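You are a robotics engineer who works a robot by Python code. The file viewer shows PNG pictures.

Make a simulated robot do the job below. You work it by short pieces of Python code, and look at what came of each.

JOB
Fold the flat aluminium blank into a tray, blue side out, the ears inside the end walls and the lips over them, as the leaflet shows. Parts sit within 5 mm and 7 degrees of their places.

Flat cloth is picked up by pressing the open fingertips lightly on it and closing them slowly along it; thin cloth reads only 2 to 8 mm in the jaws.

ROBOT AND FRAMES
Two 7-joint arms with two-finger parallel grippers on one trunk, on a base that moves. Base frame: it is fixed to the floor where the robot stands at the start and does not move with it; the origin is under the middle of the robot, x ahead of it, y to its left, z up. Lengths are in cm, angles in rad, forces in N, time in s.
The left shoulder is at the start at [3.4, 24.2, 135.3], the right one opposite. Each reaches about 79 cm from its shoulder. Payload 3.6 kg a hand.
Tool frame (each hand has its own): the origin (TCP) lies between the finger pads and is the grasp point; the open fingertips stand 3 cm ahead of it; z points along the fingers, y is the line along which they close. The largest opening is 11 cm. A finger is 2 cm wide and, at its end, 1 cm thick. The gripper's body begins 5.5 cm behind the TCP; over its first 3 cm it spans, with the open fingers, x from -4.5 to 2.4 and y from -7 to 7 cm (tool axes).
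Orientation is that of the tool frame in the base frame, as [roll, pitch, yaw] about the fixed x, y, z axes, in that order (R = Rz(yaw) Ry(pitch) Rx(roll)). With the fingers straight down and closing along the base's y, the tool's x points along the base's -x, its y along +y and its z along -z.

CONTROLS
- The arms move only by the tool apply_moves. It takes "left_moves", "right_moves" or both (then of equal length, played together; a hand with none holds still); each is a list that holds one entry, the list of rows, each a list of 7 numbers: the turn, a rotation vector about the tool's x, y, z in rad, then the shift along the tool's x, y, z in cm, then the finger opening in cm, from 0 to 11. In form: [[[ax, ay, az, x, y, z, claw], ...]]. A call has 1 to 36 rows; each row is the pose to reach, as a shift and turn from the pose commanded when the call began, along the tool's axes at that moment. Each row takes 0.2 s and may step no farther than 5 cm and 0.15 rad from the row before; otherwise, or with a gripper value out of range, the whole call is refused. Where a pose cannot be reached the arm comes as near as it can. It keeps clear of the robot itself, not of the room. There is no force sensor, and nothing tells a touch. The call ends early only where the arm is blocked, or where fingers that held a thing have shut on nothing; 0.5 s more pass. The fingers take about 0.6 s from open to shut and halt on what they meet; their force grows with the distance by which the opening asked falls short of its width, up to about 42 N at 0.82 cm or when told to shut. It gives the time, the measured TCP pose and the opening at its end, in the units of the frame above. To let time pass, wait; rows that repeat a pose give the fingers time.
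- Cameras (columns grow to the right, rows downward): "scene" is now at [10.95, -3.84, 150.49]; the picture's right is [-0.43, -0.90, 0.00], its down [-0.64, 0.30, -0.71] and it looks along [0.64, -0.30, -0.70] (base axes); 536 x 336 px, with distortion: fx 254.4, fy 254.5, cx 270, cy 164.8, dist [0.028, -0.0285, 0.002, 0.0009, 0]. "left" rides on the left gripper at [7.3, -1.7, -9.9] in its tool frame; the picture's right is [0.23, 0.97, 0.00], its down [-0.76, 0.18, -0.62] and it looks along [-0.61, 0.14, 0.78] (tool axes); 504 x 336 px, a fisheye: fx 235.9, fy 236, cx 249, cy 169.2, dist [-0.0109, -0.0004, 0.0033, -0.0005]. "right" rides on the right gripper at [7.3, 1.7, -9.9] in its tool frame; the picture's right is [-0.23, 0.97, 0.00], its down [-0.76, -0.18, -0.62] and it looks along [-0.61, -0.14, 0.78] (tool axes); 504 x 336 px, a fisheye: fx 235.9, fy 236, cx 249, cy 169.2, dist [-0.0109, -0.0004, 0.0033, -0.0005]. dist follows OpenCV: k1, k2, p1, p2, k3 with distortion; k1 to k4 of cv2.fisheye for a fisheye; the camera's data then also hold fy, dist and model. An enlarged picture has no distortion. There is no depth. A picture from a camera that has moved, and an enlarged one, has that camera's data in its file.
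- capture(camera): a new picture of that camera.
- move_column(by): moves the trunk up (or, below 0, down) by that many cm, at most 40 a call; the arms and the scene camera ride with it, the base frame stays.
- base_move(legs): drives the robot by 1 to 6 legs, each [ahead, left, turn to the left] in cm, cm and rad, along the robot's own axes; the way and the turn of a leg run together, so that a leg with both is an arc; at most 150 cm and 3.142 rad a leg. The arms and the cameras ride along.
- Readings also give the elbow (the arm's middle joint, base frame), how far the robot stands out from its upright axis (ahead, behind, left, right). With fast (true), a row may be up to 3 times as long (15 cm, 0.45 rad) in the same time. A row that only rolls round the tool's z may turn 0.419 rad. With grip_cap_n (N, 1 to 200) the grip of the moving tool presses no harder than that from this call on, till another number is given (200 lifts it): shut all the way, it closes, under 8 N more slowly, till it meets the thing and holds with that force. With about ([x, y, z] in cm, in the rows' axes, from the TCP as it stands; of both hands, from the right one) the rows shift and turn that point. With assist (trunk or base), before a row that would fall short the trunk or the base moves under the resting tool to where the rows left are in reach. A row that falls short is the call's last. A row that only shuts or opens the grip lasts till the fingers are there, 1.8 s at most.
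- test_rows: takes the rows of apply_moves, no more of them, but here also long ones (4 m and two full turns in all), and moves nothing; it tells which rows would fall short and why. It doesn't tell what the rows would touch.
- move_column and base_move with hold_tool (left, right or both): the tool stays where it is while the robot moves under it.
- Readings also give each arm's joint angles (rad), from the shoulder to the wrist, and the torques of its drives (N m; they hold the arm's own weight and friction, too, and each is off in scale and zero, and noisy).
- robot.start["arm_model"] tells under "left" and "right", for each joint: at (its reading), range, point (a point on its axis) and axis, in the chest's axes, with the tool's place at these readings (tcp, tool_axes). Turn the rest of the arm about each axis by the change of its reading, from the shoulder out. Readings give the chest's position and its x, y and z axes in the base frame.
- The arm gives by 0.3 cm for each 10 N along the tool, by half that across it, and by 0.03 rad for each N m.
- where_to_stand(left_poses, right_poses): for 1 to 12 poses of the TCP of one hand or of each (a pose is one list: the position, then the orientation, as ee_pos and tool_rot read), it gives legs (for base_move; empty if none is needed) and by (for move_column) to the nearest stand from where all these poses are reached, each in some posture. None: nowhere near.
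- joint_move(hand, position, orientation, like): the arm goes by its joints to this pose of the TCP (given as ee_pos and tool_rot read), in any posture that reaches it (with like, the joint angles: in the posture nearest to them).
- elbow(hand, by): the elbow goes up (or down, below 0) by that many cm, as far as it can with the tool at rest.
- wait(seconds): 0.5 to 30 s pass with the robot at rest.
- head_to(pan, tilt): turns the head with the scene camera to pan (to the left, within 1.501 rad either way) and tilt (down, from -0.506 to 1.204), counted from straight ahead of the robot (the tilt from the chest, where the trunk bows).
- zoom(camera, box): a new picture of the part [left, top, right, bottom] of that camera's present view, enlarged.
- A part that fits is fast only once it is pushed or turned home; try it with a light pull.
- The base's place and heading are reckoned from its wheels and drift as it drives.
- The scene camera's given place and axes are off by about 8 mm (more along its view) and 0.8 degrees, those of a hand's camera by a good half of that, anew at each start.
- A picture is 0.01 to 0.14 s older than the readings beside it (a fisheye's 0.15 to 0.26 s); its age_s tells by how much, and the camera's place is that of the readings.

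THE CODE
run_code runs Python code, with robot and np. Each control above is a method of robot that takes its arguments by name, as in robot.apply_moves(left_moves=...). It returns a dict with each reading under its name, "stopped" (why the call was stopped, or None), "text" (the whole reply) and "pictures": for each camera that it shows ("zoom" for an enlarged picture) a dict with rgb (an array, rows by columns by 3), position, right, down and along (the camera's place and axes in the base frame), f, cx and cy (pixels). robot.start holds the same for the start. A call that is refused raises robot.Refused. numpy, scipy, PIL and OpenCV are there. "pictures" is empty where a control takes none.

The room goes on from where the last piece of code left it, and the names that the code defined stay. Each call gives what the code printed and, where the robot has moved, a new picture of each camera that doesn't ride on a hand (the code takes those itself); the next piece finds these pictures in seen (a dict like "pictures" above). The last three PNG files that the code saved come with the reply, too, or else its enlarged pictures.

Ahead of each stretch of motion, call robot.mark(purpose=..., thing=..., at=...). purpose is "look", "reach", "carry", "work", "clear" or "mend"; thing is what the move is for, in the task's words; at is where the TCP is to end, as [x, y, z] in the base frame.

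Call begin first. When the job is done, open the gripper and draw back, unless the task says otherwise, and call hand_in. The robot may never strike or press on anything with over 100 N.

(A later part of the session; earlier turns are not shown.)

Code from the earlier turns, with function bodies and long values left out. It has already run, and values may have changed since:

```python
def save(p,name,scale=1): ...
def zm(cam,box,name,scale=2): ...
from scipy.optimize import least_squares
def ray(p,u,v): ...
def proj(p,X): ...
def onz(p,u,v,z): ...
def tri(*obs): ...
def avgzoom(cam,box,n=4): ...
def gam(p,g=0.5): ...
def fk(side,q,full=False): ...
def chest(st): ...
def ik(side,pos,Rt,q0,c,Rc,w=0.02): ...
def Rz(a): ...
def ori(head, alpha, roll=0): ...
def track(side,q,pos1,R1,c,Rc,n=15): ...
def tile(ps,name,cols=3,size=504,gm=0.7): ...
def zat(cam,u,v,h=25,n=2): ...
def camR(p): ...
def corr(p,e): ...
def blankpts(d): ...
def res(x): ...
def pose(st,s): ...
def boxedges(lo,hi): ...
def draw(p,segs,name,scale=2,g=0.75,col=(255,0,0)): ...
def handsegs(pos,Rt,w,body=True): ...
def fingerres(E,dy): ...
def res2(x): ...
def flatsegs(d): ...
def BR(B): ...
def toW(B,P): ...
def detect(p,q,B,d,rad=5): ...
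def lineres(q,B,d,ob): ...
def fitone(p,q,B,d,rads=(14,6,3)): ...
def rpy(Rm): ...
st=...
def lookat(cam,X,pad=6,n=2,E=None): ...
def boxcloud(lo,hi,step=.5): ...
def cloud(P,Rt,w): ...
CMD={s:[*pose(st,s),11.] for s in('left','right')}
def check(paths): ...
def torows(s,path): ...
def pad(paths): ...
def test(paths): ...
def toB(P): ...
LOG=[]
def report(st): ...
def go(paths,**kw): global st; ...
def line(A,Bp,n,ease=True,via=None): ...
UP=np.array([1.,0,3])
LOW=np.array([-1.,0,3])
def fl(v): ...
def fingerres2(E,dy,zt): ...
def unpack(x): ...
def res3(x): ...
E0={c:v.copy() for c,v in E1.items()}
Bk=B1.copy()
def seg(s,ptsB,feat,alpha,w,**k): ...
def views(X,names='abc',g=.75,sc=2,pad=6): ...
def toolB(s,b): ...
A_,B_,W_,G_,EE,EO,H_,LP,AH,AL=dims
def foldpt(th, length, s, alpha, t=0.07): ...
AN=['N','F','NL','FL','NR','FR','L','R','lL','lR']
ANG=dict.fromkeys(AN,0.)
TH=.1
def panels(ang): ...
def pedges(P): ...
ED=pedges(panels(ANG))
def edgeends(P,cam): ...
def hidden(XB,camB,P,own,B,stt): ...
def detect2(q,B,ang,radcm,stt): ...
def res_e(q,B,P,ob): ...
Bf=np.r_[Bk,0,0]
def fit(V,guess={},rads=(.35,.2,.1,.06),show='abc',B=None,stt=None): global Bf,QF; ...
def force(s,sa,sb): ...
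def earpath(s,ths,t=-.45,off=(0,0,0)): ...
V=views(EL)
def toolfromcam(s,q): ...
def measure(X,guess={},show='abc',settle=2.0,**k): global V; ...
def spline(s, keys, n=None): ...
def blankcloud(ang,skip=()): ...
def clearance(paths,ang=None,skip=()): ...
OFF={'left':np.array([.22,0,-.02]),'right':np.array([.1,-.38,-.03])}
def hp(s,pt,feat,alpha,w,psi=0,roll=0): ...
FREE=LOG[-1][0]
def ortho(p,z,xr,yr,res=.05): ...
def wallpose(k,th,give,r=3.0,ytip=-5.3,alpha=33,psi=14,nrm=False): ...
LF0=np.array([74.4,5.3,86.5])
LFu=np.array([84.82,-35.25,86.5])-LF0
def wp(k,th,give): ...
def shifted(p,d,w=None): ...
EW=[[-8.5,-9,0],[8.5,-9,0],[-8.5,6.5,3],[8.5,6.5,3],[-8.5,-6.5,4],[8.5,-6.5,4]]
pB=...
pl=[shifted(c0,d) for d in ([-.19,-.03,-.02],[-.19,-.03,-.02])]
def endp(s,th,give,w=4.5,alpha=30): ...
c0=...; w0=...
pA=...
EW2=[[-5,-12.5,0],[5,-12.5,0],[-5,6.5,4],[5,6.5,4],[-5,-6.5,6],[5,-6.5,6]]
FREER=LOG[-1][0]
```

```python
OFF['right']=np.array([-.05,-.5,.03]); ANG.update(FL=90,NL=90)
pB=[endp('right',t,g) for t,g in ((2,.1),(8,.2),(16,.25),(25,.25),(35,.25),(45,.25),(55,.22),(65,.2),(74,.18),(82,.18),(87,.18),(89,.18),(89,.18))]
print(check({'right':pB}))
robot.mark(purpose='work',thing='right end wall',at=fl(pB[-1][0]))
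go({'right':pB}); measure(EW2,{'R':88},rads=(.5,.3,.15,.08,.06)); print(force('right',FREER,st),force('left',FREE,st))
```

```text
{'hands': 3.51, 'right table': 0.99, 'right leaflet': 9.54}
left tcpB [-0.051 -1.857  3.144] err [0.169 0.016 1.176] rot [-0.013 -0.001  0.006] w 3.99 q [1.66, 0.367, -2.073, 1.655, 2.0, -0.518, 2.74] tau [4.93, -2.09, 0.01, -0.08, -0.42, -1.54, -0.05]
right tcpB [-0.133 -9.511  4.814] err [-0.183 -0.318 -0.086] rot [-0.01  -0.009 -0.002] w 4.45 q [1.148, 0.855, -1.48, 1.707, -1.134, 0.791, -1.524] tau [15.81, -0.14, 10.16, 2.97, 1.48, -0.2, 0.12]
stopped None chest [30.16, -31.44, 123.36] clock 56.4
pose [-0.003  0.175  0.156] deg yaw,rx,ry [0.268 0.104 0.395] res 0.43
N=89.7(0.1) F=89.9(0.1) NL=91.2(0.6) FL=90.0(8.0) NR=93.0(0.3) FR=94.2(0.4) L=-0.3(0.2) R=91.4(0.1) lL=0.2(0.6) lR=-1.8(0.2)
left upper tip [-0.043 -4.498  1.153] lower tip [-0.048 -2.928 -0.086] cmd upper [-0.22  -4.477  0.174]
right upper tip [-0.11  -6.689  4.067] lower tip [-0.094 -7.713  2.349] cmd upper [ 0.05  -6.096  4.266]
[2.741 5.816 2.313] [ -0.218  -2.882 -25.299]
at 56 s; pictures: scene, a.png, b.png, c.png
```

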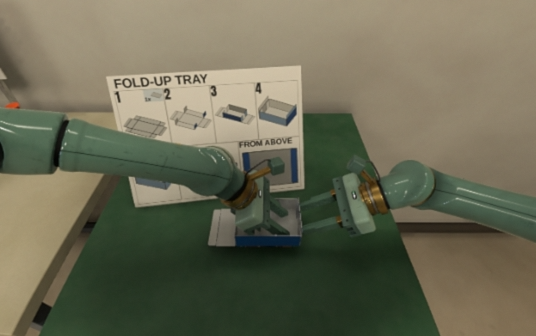

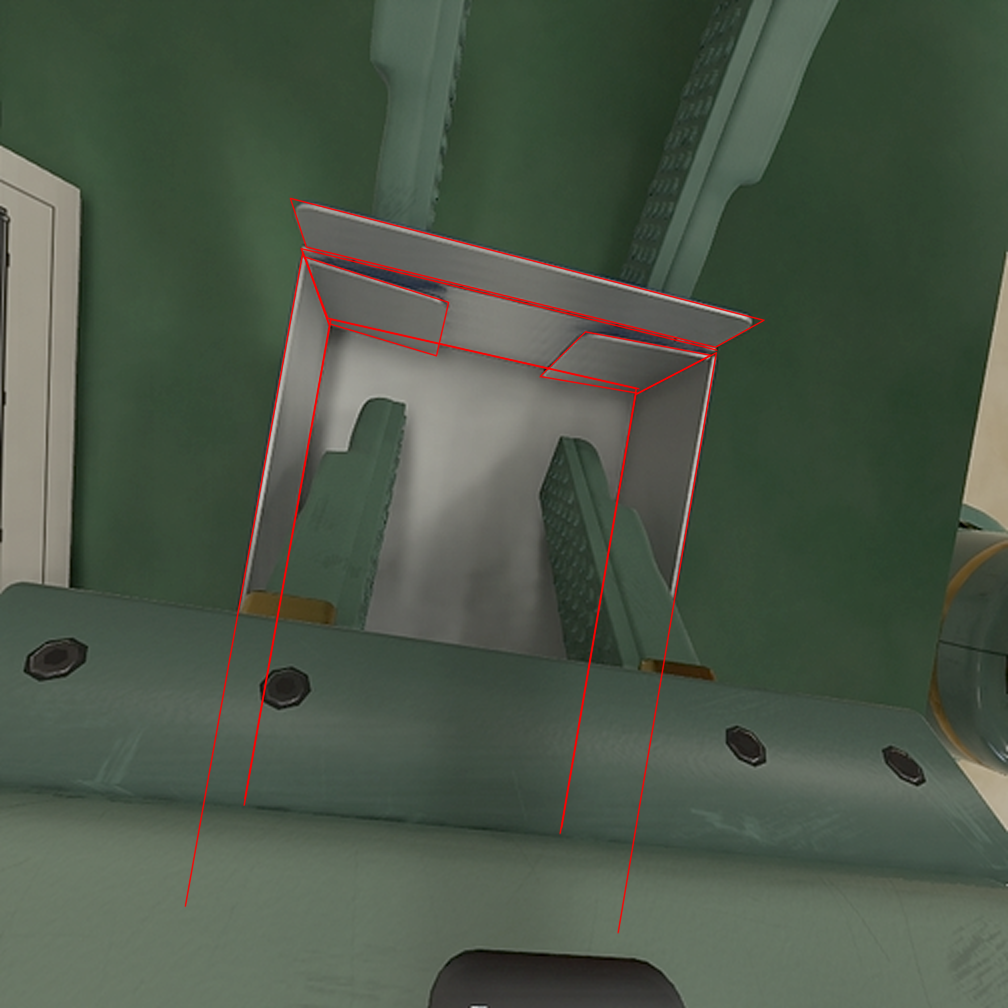

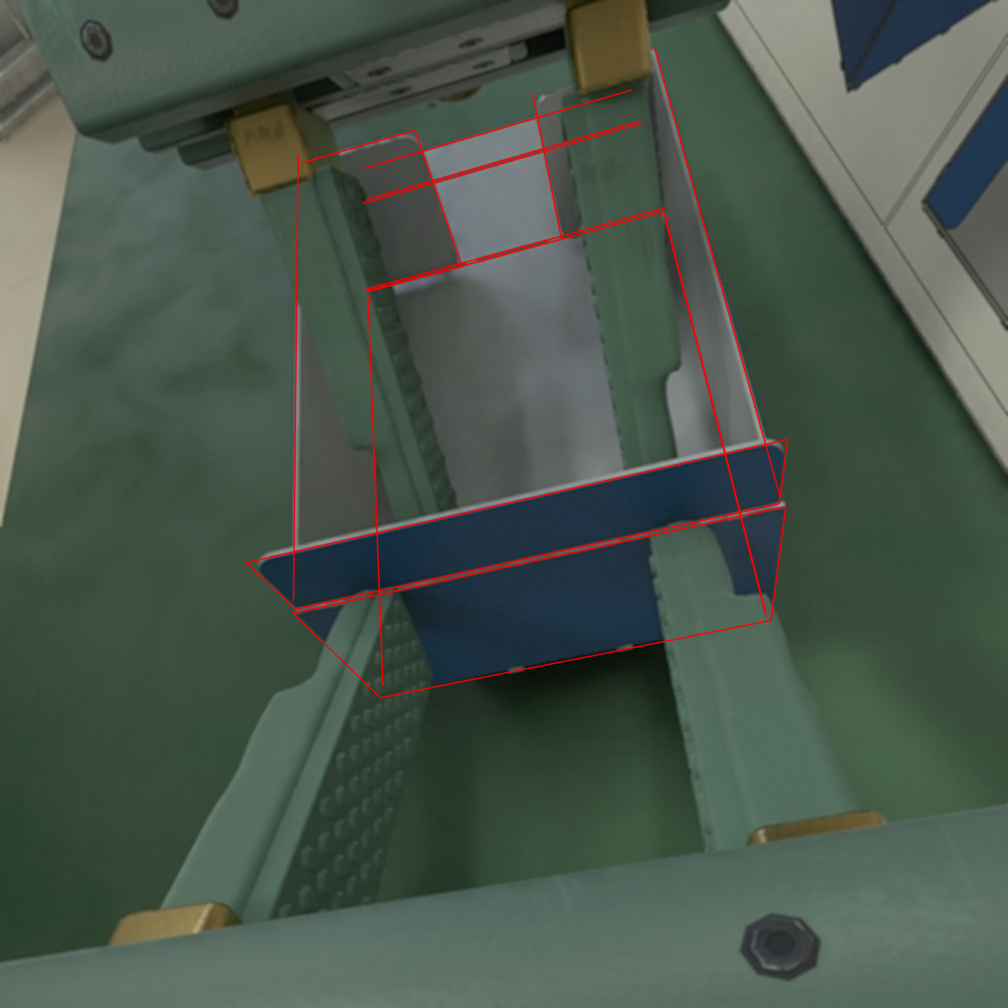

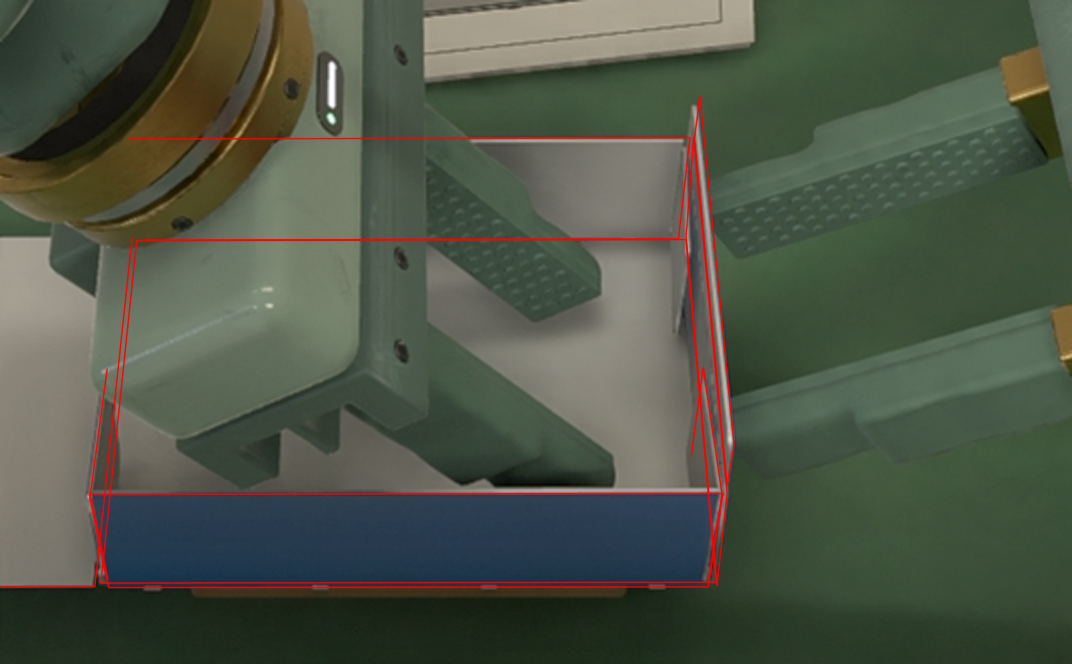

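```python
ANG.update(FR=92.3,NR=92.4)
OFF['right']=np.array([.0,-.35,0]); OFF['left']=np.array([.08,-.2,0])
paths={'right':spline('right',[(2,hp('right',[0,-8.9,3.3],LOW,31,4.5)),(5,hp('right',[0,-8.6,6.7],LOW,38,4)),(7,hp('right',[0,-5.2,7.1],LOW,45,4)),(11,hp('right',[0,1.3,3.6],LOW,55,4)),(13,hp('right',[0,2.7,1.1],LOW,56,4))]),
'left':spline('left',[(2,hp('left',[-.1,-3.05,.4],LOW,53,4)),(5,hp('left',[0,1.0,4.3],LOW,47,4)),(8,hp('left',[0,8.0,5.2],LOW,37,4.5)),(11,hp('left',[0,13.4,2.9],LOW,31,4.5)),(13,hp('left',[0,14.4,.3],LOW,30,4.5))])}
test(paths); clearance(paths)
```

```text
{'hands': 4.14, 'right table': 4.21, 'right leaflet': 8.47, 'left table': 2.68, 'left leaflet': 2.69}
every row is in reach
right to blank [0.7 1.1 1.1 1.7 2.1 1.4 2.1 3.  2.3 1.6 1.5 1.1 0.9]
left to blank [0.1 0.3 0.8 1.4 1.4 1.5 1.4 2.  3.5 3.8 3.1 2.5 2. ]
at 56 s; pictures: scene
```

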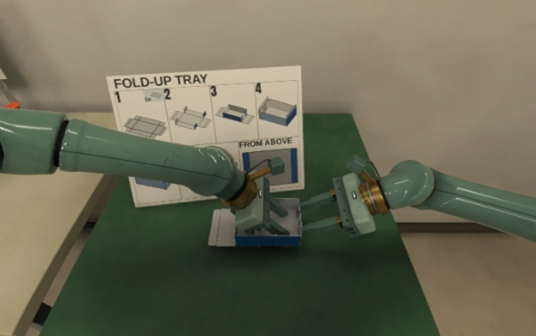

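```python
robot.mark(purpose='reach',thing='left end wall and floor of the tray',at=fl(paths['left'][-1][0]))
EW3=np.array(EW2)*[1,-1,1]
go(paths); FREE=LOG[-1][0]; measure(EW3)
pl_=corr(robot.capture(camera='left')['pictures']['left'],E0['left']); draw(pl_,[(LF0+a*LFu,LF0+(a+.1)*LFu) for a in np.arange(0,1,.1)],'c.png')
```

```text
left tcpB [-0.003 16.602  2.684] err [ 0.077 -0.096  0.018] rot [-0.001 -0.    -0.001] w 4.41 q [1.072, 0.955, -1.429, 1.613, 2.609, -0.942, 1.841] tau [9.95, 5.87, 10.43, 2.39, 0.52, 0.33, 0.04]
right tcpB [0.022 2.128 4.154] err [ 0.022 -0.074  0.007] rot [-0. -0. -0.] w 4.0 q [1.52, 0.426, -1.815, 1.681, -1.749, 0.836, -0.62] tau [16.06, 1.52, 8.41, -0.17, 0.2, -0.3, 0.06]
stopped None chest [30.3, -31.33, 123.39] clock 60.1
pose [-0.032  0.115  0.185] deg yaw,rx,ry [ 0.177 -0.27   0.292] res 0.38
N=89.8(0.1) F=90.0(0.1) NL=91.5(0.1) FL=90.4(0.2) NR=94.0(0.5) FR=96.1(1.0) L=-0.0(0.1) R=90.7(0.2) lL=0.4(0.3) lR=1.8(1.0)
left upper tip [ 0.062 13.455  1.94 ] lower tip [ 0.062 14.456  0.209] cmd upper [-0.08  13.6    2.032]
right upper tip [0.085 4.379 2.121] lower tip [0.083 2.729 0.991] cmd upper [-0.     4.708  2.218]
at 60 s; pictures: scene, a.png, b.png, c.png
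```

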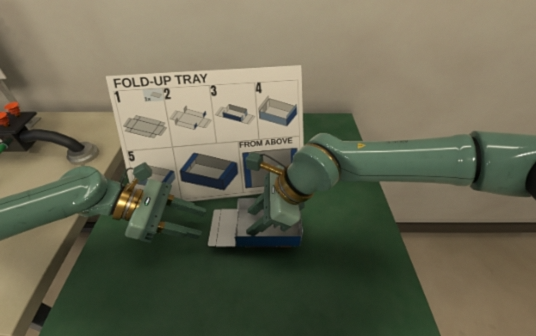

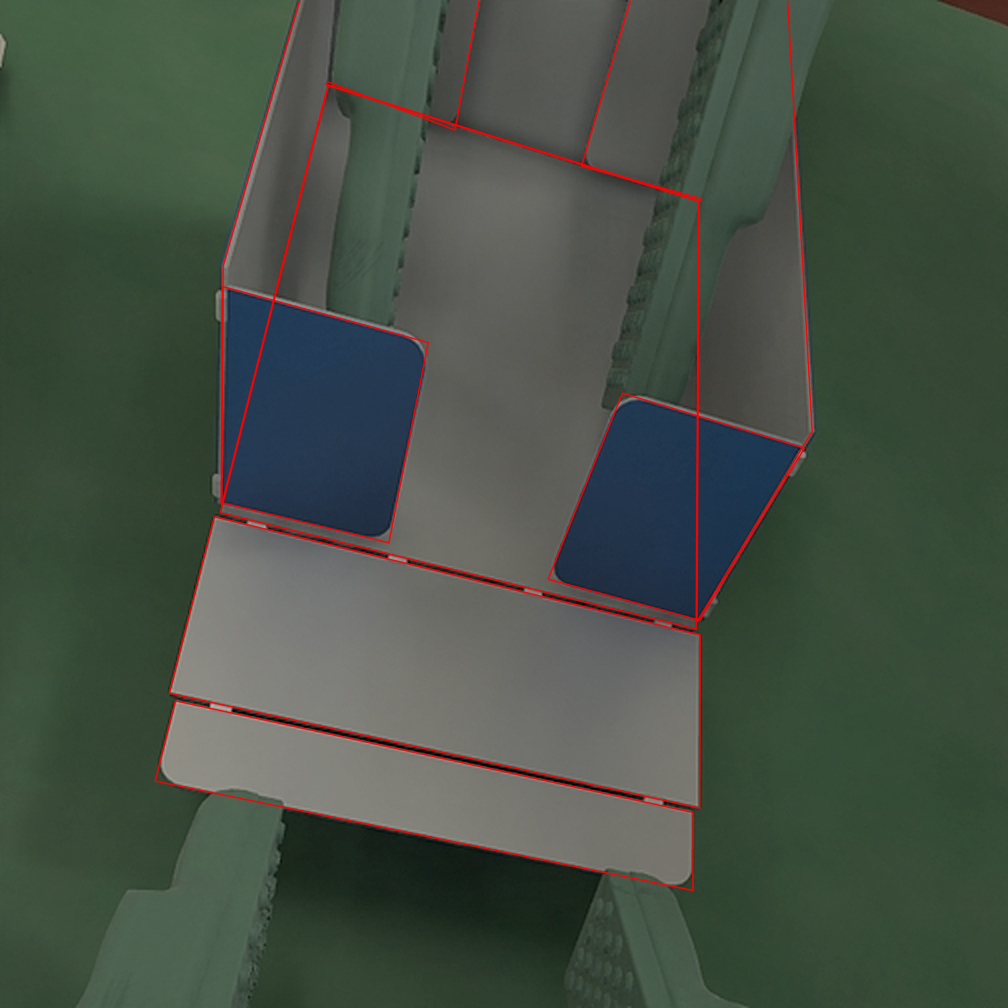

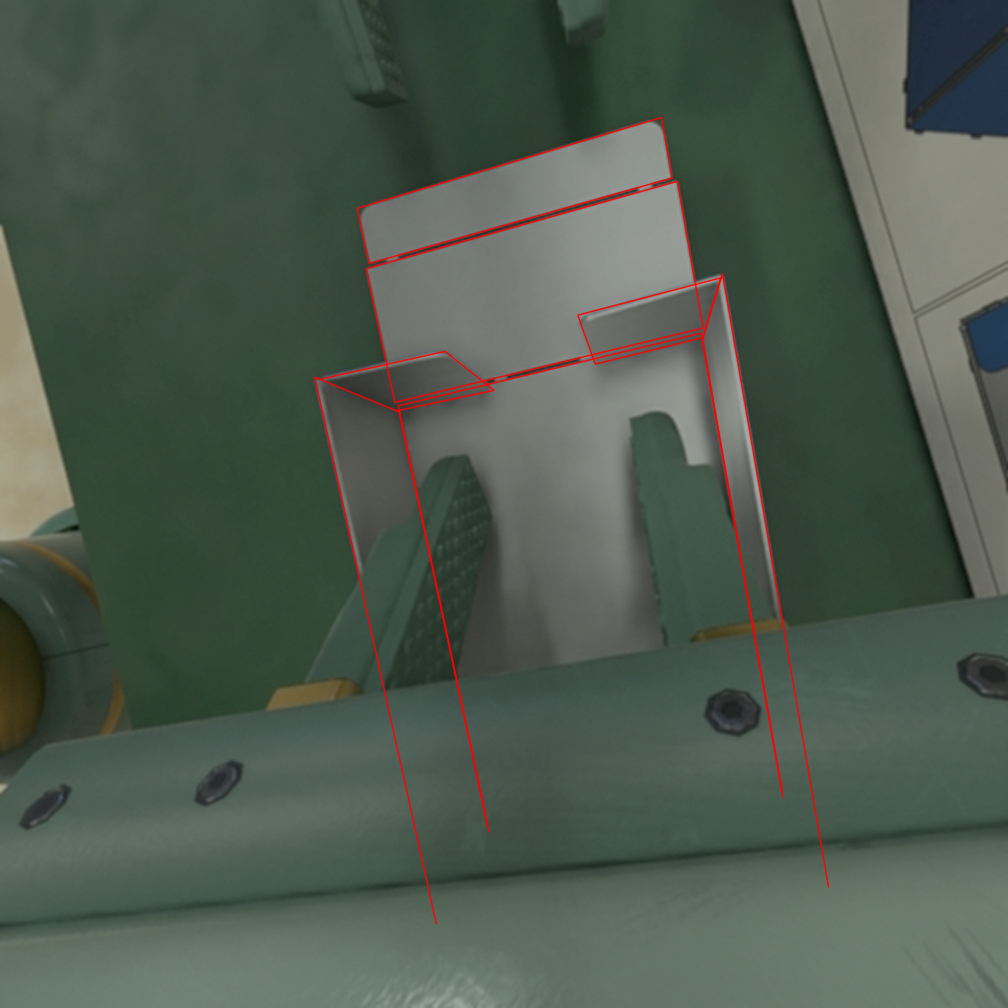

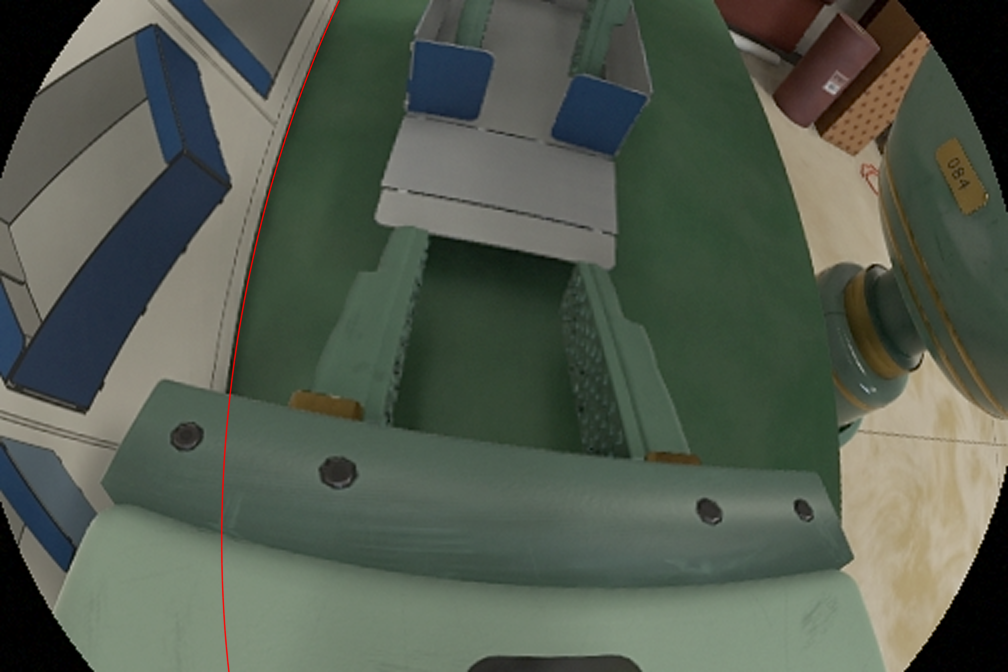

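```python
HZ=0.; SL=.06; EI=.2; DE=0.
def panels(ang):
    Z=np.array([0,0,1.]);X=np.array([1.,0,0]);Y=np.array([0,1.,0]);o0=-TH/2*Z
    def bend(o,u,n,a):
        a=np.radians(a); n2=n*np.cos(a)-u*np.sin(a); return o+HZ*(n-n2),u*np.cos(a)+n*np.sin(a),n2
    P={'base':(o0,X,Y,Z,(-A_+SL,A_-SL),(-B_+SL,B_-SL))}
    for k,sx in (('N',-1),('F',1)):
        o,u,n=bend(o0+sx*A_*X,sx*X,Z,ang[k]); P[k]=(o,u,Y,n,(SL,W_),(-B_+G_+SL,B_-G_-SL))
        for j,sy in (('L',1),('R',-1)):
            o2,u2,n2=bend(o+sy*(B_-G_)*Y,sy*Y,n,ang[k+j]); P[k+j]=(o2,u2,u,n2,(SL,EE),(EI,W_-EO))
    for j,sy in (('L',1),('R',-1)):
        o,u,n=bend(o0+sy*B_*Y,sy*Y,Z,ang[j]); P[j]=(o,u,X,n,(SL,H_-SL),(-AH,AH))
        o2,u2,n2=bend(o+H_*u,u,n,ang['l'+j]); P['l'+j]=(o2,u2,X,n2,(SL,LP),(-AL,AL))
    return P
PN=['HZ','SL','EI','TH','A_','B_','W_','G_','EE','EO','H_','LP','AH','AL']; p0=np.array([globals()[k] for k in PN])
s2=dict(st)
for s in CMD: P,Rt=toolfromcam(s,V[s]); s2[s+'_ee_pos']=P; s2[s+'_tool_rot']=rpy(Rt)
ks=list(V); obs=[detect2(QF[k],Bf,ANG,.08,s2) for k in ks]; a0=np.array([ANG[k] for k in AN])
def f(x):
    global ED
    for k,v in zip(PN,x[34:]): globals()[k]=v
    P=panels(dict(zip(AN,x[6:16]))); ED=pedges(P)
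    return np.concatenate([res_e(corr(V[k],x[16+6*j:22+6*j]),x[:6],P,obs[j])/.6 for j,k in enumerate(ks)]+[(x[:6]-np.r_[Bf[:2],Bk[2],Bf[3],0,0])/[1,1,.03,.1,.001,.001],(x[6:16]-a0)/8,(x[16:34].reshape(-1,6)/[.08,.08,.08,.002,.002,.002]).ravel(),(x[34:]-p0)/.05])
x=np.r_[Bf,a0,np.zeros(18),p0]
for it in range(3):
    r=least_squares(f,x,loss='soft_l1',x_scale='jac'); x=r.x; f(x)
    obs=[detect2(corr(V[k],x[16+6*j:22+6*j]),x[:6],dict(zip(AN,x[6:16])),.06,s2) for j,k in enumerate(ks)]
print(np.median(abs(r.fun)),toB(x[:3]),dict(zip(AN,x[6:16].round(1).tolist()))); print(dict(zip(PN,x[34:].round(3).tolist()))); print(p0); print(x[16:34].reshape(3,6))
```

```text
0.3822032635471799 [ 0.005  0.096 -0.005] {'N': 90.1, 'F': 90.5, 'NL': 92.0, 'FL': 91.0, 'NR': 93.2, 'FR': 96.6, 'L': 0.1, 'R': 91.0, 'lL': -0.0, 'lR': 1.5}
{'HZ': -0.018, 'SL': 0.056, 'EI': 0.152, 'TH': 0.015, 'A_': 4.502, 'B_': 6.656, 'W_': 4.045, 'G_': 0.165, 'EE': 3.02, 'EO': 0.269, 'H_': 3.996, 'LP': 1.616, 'AH': 4.507, 'AL': 4.388}
[0.    0.06  0.2   0.1   4.477 6.65  4.005 0.179 3.008 0.204 3.985 1.609
 4.499 4.38 ]
[[-0.021 -0.022 -0.117 -0.003  0.001 -0.001]
 [-0.101  0.078  0.041  0.002  0.001  0.   ]
 [-0.043 -0.026  0.039 -0.     0.    -0.003]]
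at 60 s; pictures: none, as the robot has not moved
```

```python
for k,v in zip(PN,p0): globals()[k]=v
ED=pedges(panels(ANG)); ANG.update(FR=92.3,NR=92.4,lR=0)
OFF['right']=np.array([.08,-.33,-.02]); OFF['left']=np.array([.13,-.14,-.02])
w0=endp('left',0,-.12)
paths={'right':seg('right',[[0,2.9,.6],[0,3.0,.2],[0,3.02,-.15],[0,3.04,-.5],[0,3.06,-.8],[0,3.08,-1.0]],LOW,56,4),
'left':spline('left',[(3,shifted(w0,[-.2,1.7,.35])),(6,shifted(w0,[-.3,0,0]))])}
print(check(paths)); clearance(paths,skip=('base',))
robot.mark(purpose='reach',thing='left end wall, with the floor held down',at=fl(paths['left'][-1][0]))
go(paths); print(force('right',FREE,st)); FREEL=LOG[-1][0]
if not st['stopped']:
    pB=[shifted(endp('left',t,g),[-.3,0,0]) for t,g in ((2,.1),(8,.2),(16,.25),(25,.25),(35,.25),(45,.25),(55,.25),(65,.25),(74,.25),(82,.25),(87,.25),(88.5,.25),(88.5,.25))]
    robot.mark(purpose='work',thing='left end wall',at=fl(pB[-1][0]))
    go({'left':pB}); measure(EW3,{'L':89},rads=(.5,.3,.15,.08,.06)); print(force('left',FREEL,st),force('right',FREE,st))
```

```text
{'hands': 6.43, 'right table': 2.13, 'right leaflet': 7.49, 'left table': 0.62, 'left leaflet': 1.75}
right to blank [0.9 0.9 0.8 0.5 0.2 0.1]
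left to blank [1.4 1.  0.9 0.8 0.6 0.3]
left tcpB [-0.374 14.721 -0.066] err [0.056 0.192 0.05 ] rot [-0.001 -0.001 -0.002] w 4.41 q [1.021, 0.887, -1.433, 1.571, 2.569, -0.888, 1.803] tau [9.78, 5.77, 10.31, 2.83, 0.52, 0.32, 0.07]
right tcpB [-0.107  2.514  3.084] err [-0.027 -0.048  1.017] rot [ 0.01  -0.004  0.002] w 3.99 q [1.491, 0.412, -1.815, 1.651, -1.751, 0.813, -0.632] tau [7.43, 0.35, -0.65, -1.49, -0.47, 0.91, -0.05]
stopped None chest [30.23, -31.4, 123.28] clock 62.5
[  1.362   6.308 -24.992]
left tcpB [-0.268 10.154  5.134] err [0.162 0.352 0.182] rot [ 0.003 -0.002 -0.   ] w 4.41 q [1.157, 0.86, -1.487, 1.717, 2.429, -0.784, 2.032] tau [11.44, -1.29, 11.97, 4.94, 0.97, 0.88, 0.05]
right tcpB [-0.096  2.523  3.094] err [-0.016 -0.039  1.027] rot [ 0.01  -0.004  0.   ] w 3.99 q [1.491, 0.414, -1.815, 1.653, -1.751, 0.813, -0.632] tau [7.14, 0.64, -0.66, -1.78, -0.5, 0.91, -0.09]
stopped None chest [30.21, -31.37, 123.47] clock 65.4
pose [-0.047  0.162  0.206] deg yaw,rx,ry [ 0.051 -1.024  0.421] res 0.47
N=90.0(0.1) F=90.1(0.1) NL=92.0(0.2) FL=91.4(0.2) NR=95.3(0.7) FR=96.2(1.4) L=89.2(0.1) R=90.8(0.2) lL=-2.1(0.2) lR=-1.0(1.3)
left upper tip [-0.257  6.825  4.312] lower tip [-0.254  7.846  2.592] cmd upper [-0.43   6.704  4.318]
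right upper tip [0.025 4.708 1.07 ] lower tip [ 0.021  3.087 -0.101] cmd upper [-0.08   5.068  0.138]
[  1.726 -11.617  -0.537] [  1.666   6.223 -25.355]
at 65 s; pictures: scene, a.png, b.png, c.png
```

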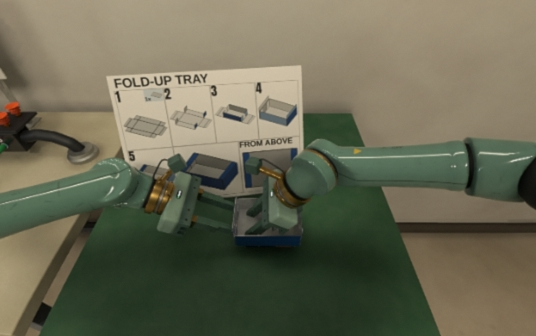

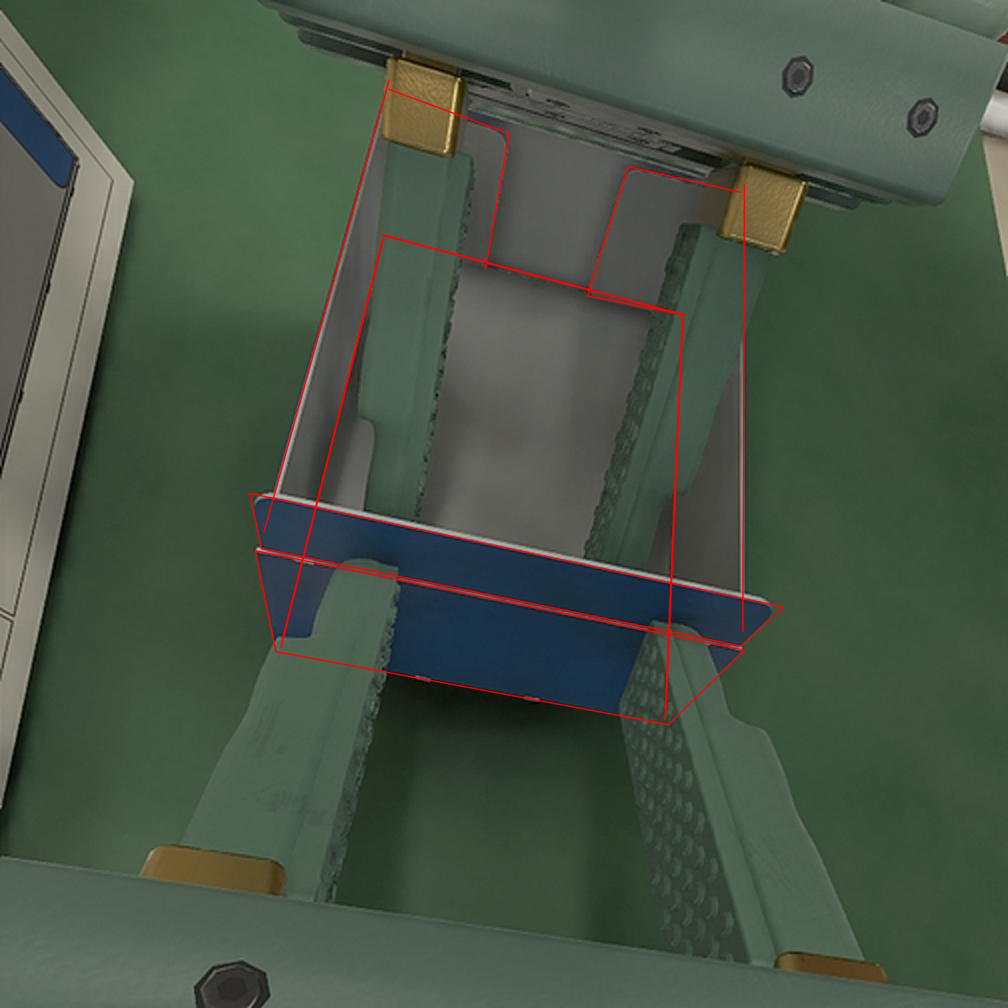

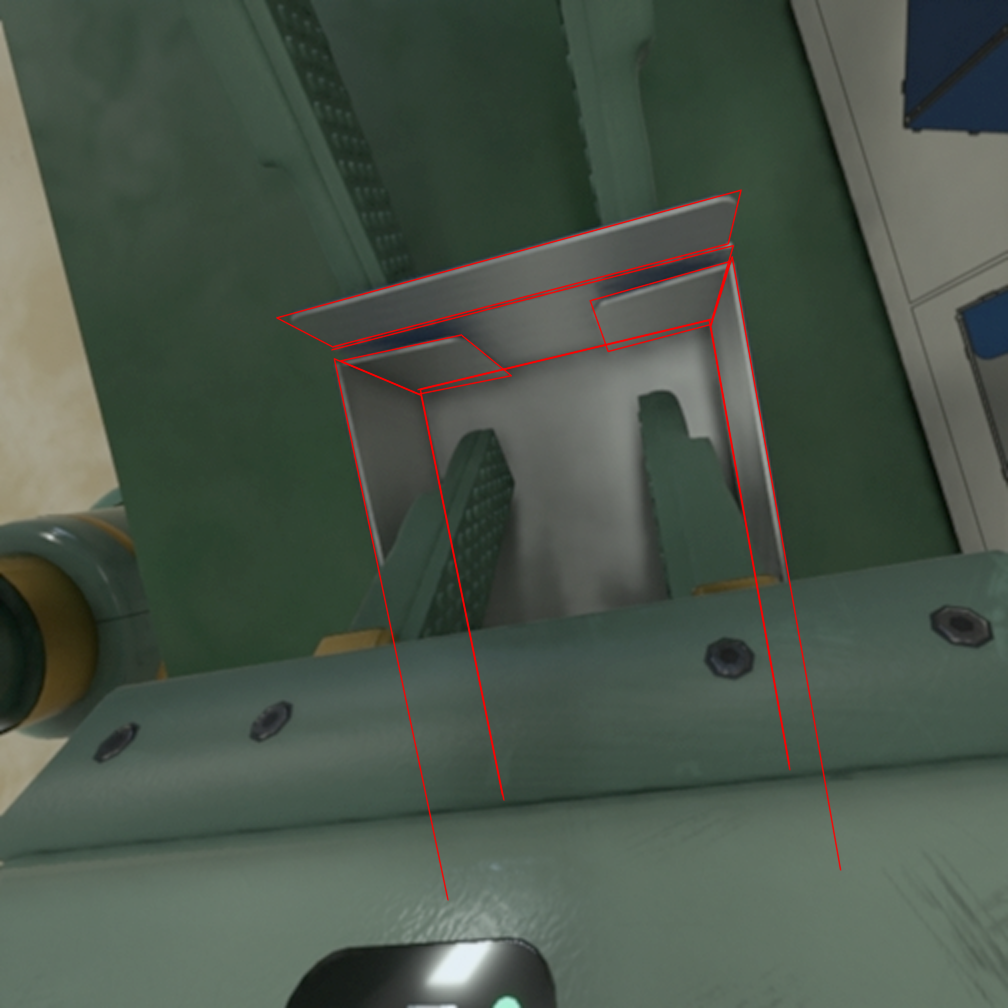

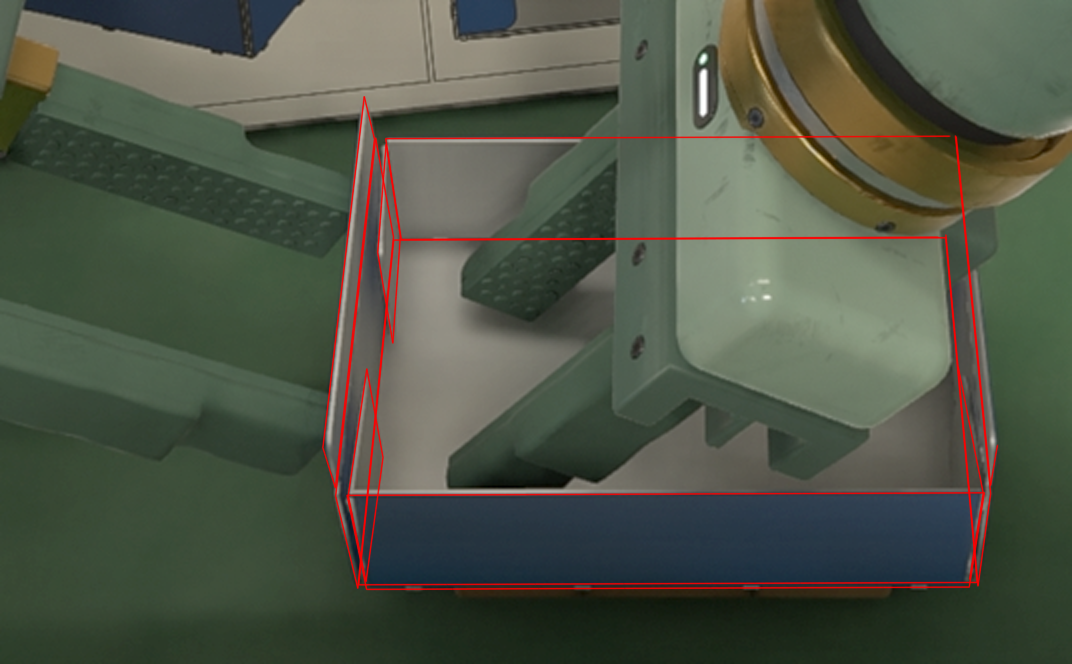

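```python
ANG.update(FR=92.3,NR=92.4,lR=0,lL=0)
def lipp(s,phi,give,w=4.5):
    sg=1 if s=='left' else -1; al=np.interp(phi,[0,60],[33,40]); ss=np.interp(phi,[0,35],[.6,.45]); a=np.radians(al); f_=np.radians(phi)
    u=np.array([np.sin(f_),np.cos(f_)]); m=np.array([-np.cos(f_),np.sin(f_)])
    p=LP*u-ss*np.array([np.sin(a),np.cos(a)])+(give-.05)*np.array([np.cos(a),-np.sin(a)]) if phi<al else (LP-ss)*u+(.05-give)*m
    return hp(s,[0,sg*(B_-.04-p[0]),H_-.05+p[1]],LOW,al,w)
OFF['left']=np.array([.13,-.14,-.05])
pA=spline('left',[(1,hp('left',[-.25,8.35,2.8],LOW,30,4.5)),(3,hp('left',[0,8.0,4.8],LOW,32,4.5)),(5,lipp('left',0,-.1))])
pB=[lipp('left',t,g) for t,g in ((3,.2),(14,.35),(27,.35),(40,.35),(53,.35),(66,.38),(76,.4),(81,.4),(81,.4))]
print(check({'left':pA+pB})); clearance({'left':pA})
robot.mark(purpose='work',thing='left lip',at=fl(pB[-1][0]))
EP=np.array([[-5,8,0],[5,8,0],[-5,8,6],[5,8,6],[-5,-2,4],[5,-2,4],[-5,-2,0]])
go({'left':pA+pB}); measure(EP,{'L':90.5,'lL':78},rads=(.4,.25,.12,.06)); print(force('left',FREEL,st),force('right',FREE,st))
```

```text
{'hands': 2.25, 'left table': 5.96, 'left leaflet': 4.98}
left to blank [0.6 0.5 0.6 0.4 0.1]
left tcpB [0.016 7.348 7.134] err [0.146 0.143 0.619] rot [-0.011 -0.    -0.002] w 4.38 q [1.393, 0.789, -1.674, 1.785, 2.206, -0.738, 2.37] tau [7.24, 1.24, 6.33, 0.77, -0.22, -0.38, -0.1]
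right tcpB [-0.107  2.514  3.084] err [-0.027 -0.048  1.017] rot [ 0.011 -0.006 -0.   ] w 3.99 q [1.487, 0.412, -1.815, 1.649, -1.749, 0.812, -0.634] tau [7.11, 0.96, -0.75, -1.35, -0.37, 1.16, -0.08]
stopped None chest [30.09, -31.43, 123.33] clock 68.3
pose [-0.044  0.202  0.224] deg yaw,rx,ry [-0.076 -1.724 -0.246] res 0.51
N=91.3(0.2) F=89.6(0.1) NL=85.8(0.3) FL=88.0(0.4) NR=78.7(12.1) FR=102.1(1.0) L=93.3(0.1) R=89.7(0.2) lL=63.1(0.4) lR=0.8(1.4)
left upper tip [0.079 4.137 5.815] lower tip [0.073 5.453 4.309] cmd upper [-0.13   4.264  5.352]
right upper tip [0.041 4.691 1.044] lower tip [ 0.03   3.083 -0.144] cmd upper [-0.08   5.068  0.138]
[  2.299  -7.052 -13.242] [  0.247   4.604 -24.1  ]
at 68 s; pictures: scene, a.png, b.png, c.png
```

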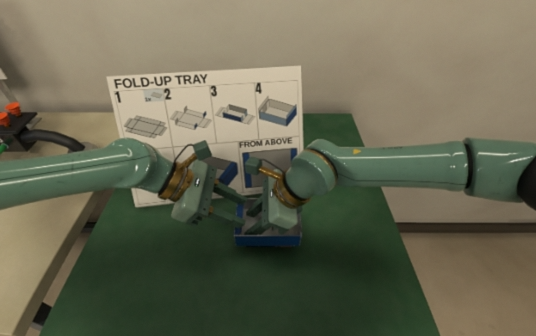

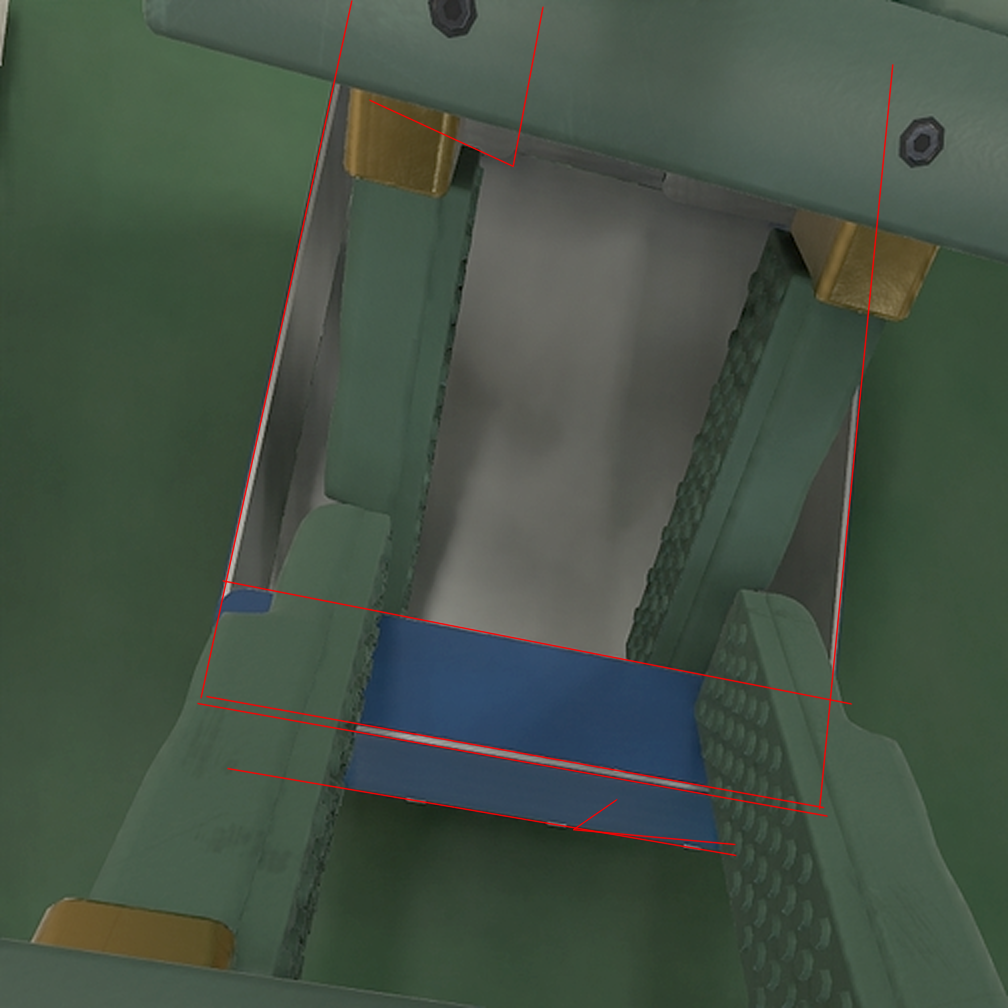

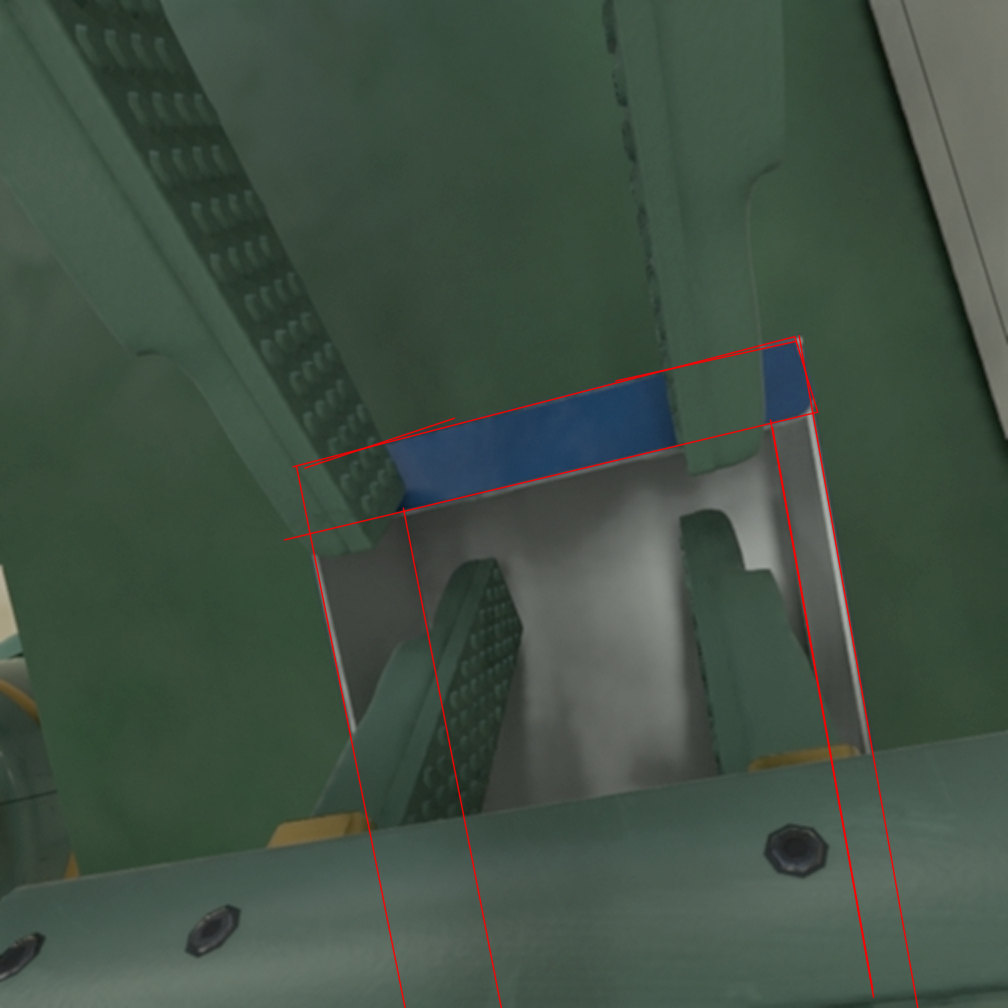

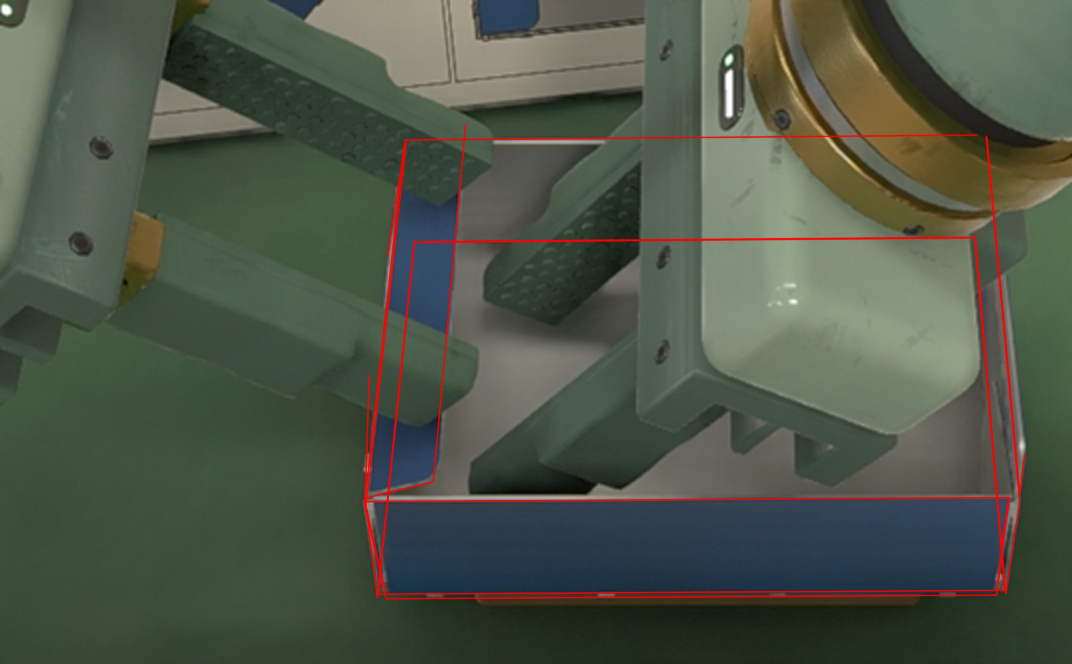

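```python
def hz(cam,X,name,pad=3,sc=3,g=.65,n=6):
    p=corr(lookat(cam,toW(Bk,X),pad=pad,n=n),E0[cam]); save(gam(p,g),name,sc); return p
h1=hz('scene',[[-4.5,7,4],[-4.5,4,4],[-4.5,7,2],[-2,5,5]],'a.png'); print(h1['f'])
h2=hz('right',[[4.5,7,4],[4.5,4,4],[3,7,4],[3,4.5,5]],'b.png',sc=2)
h3=hz('left',[[4.5,7,4],[4.5,4,4],[3,7,4],[3,4.5,5]],'c.png',sc=2)
```

```text
3398.0
at 68 s; pictures: a.png, b.png, c.png
```

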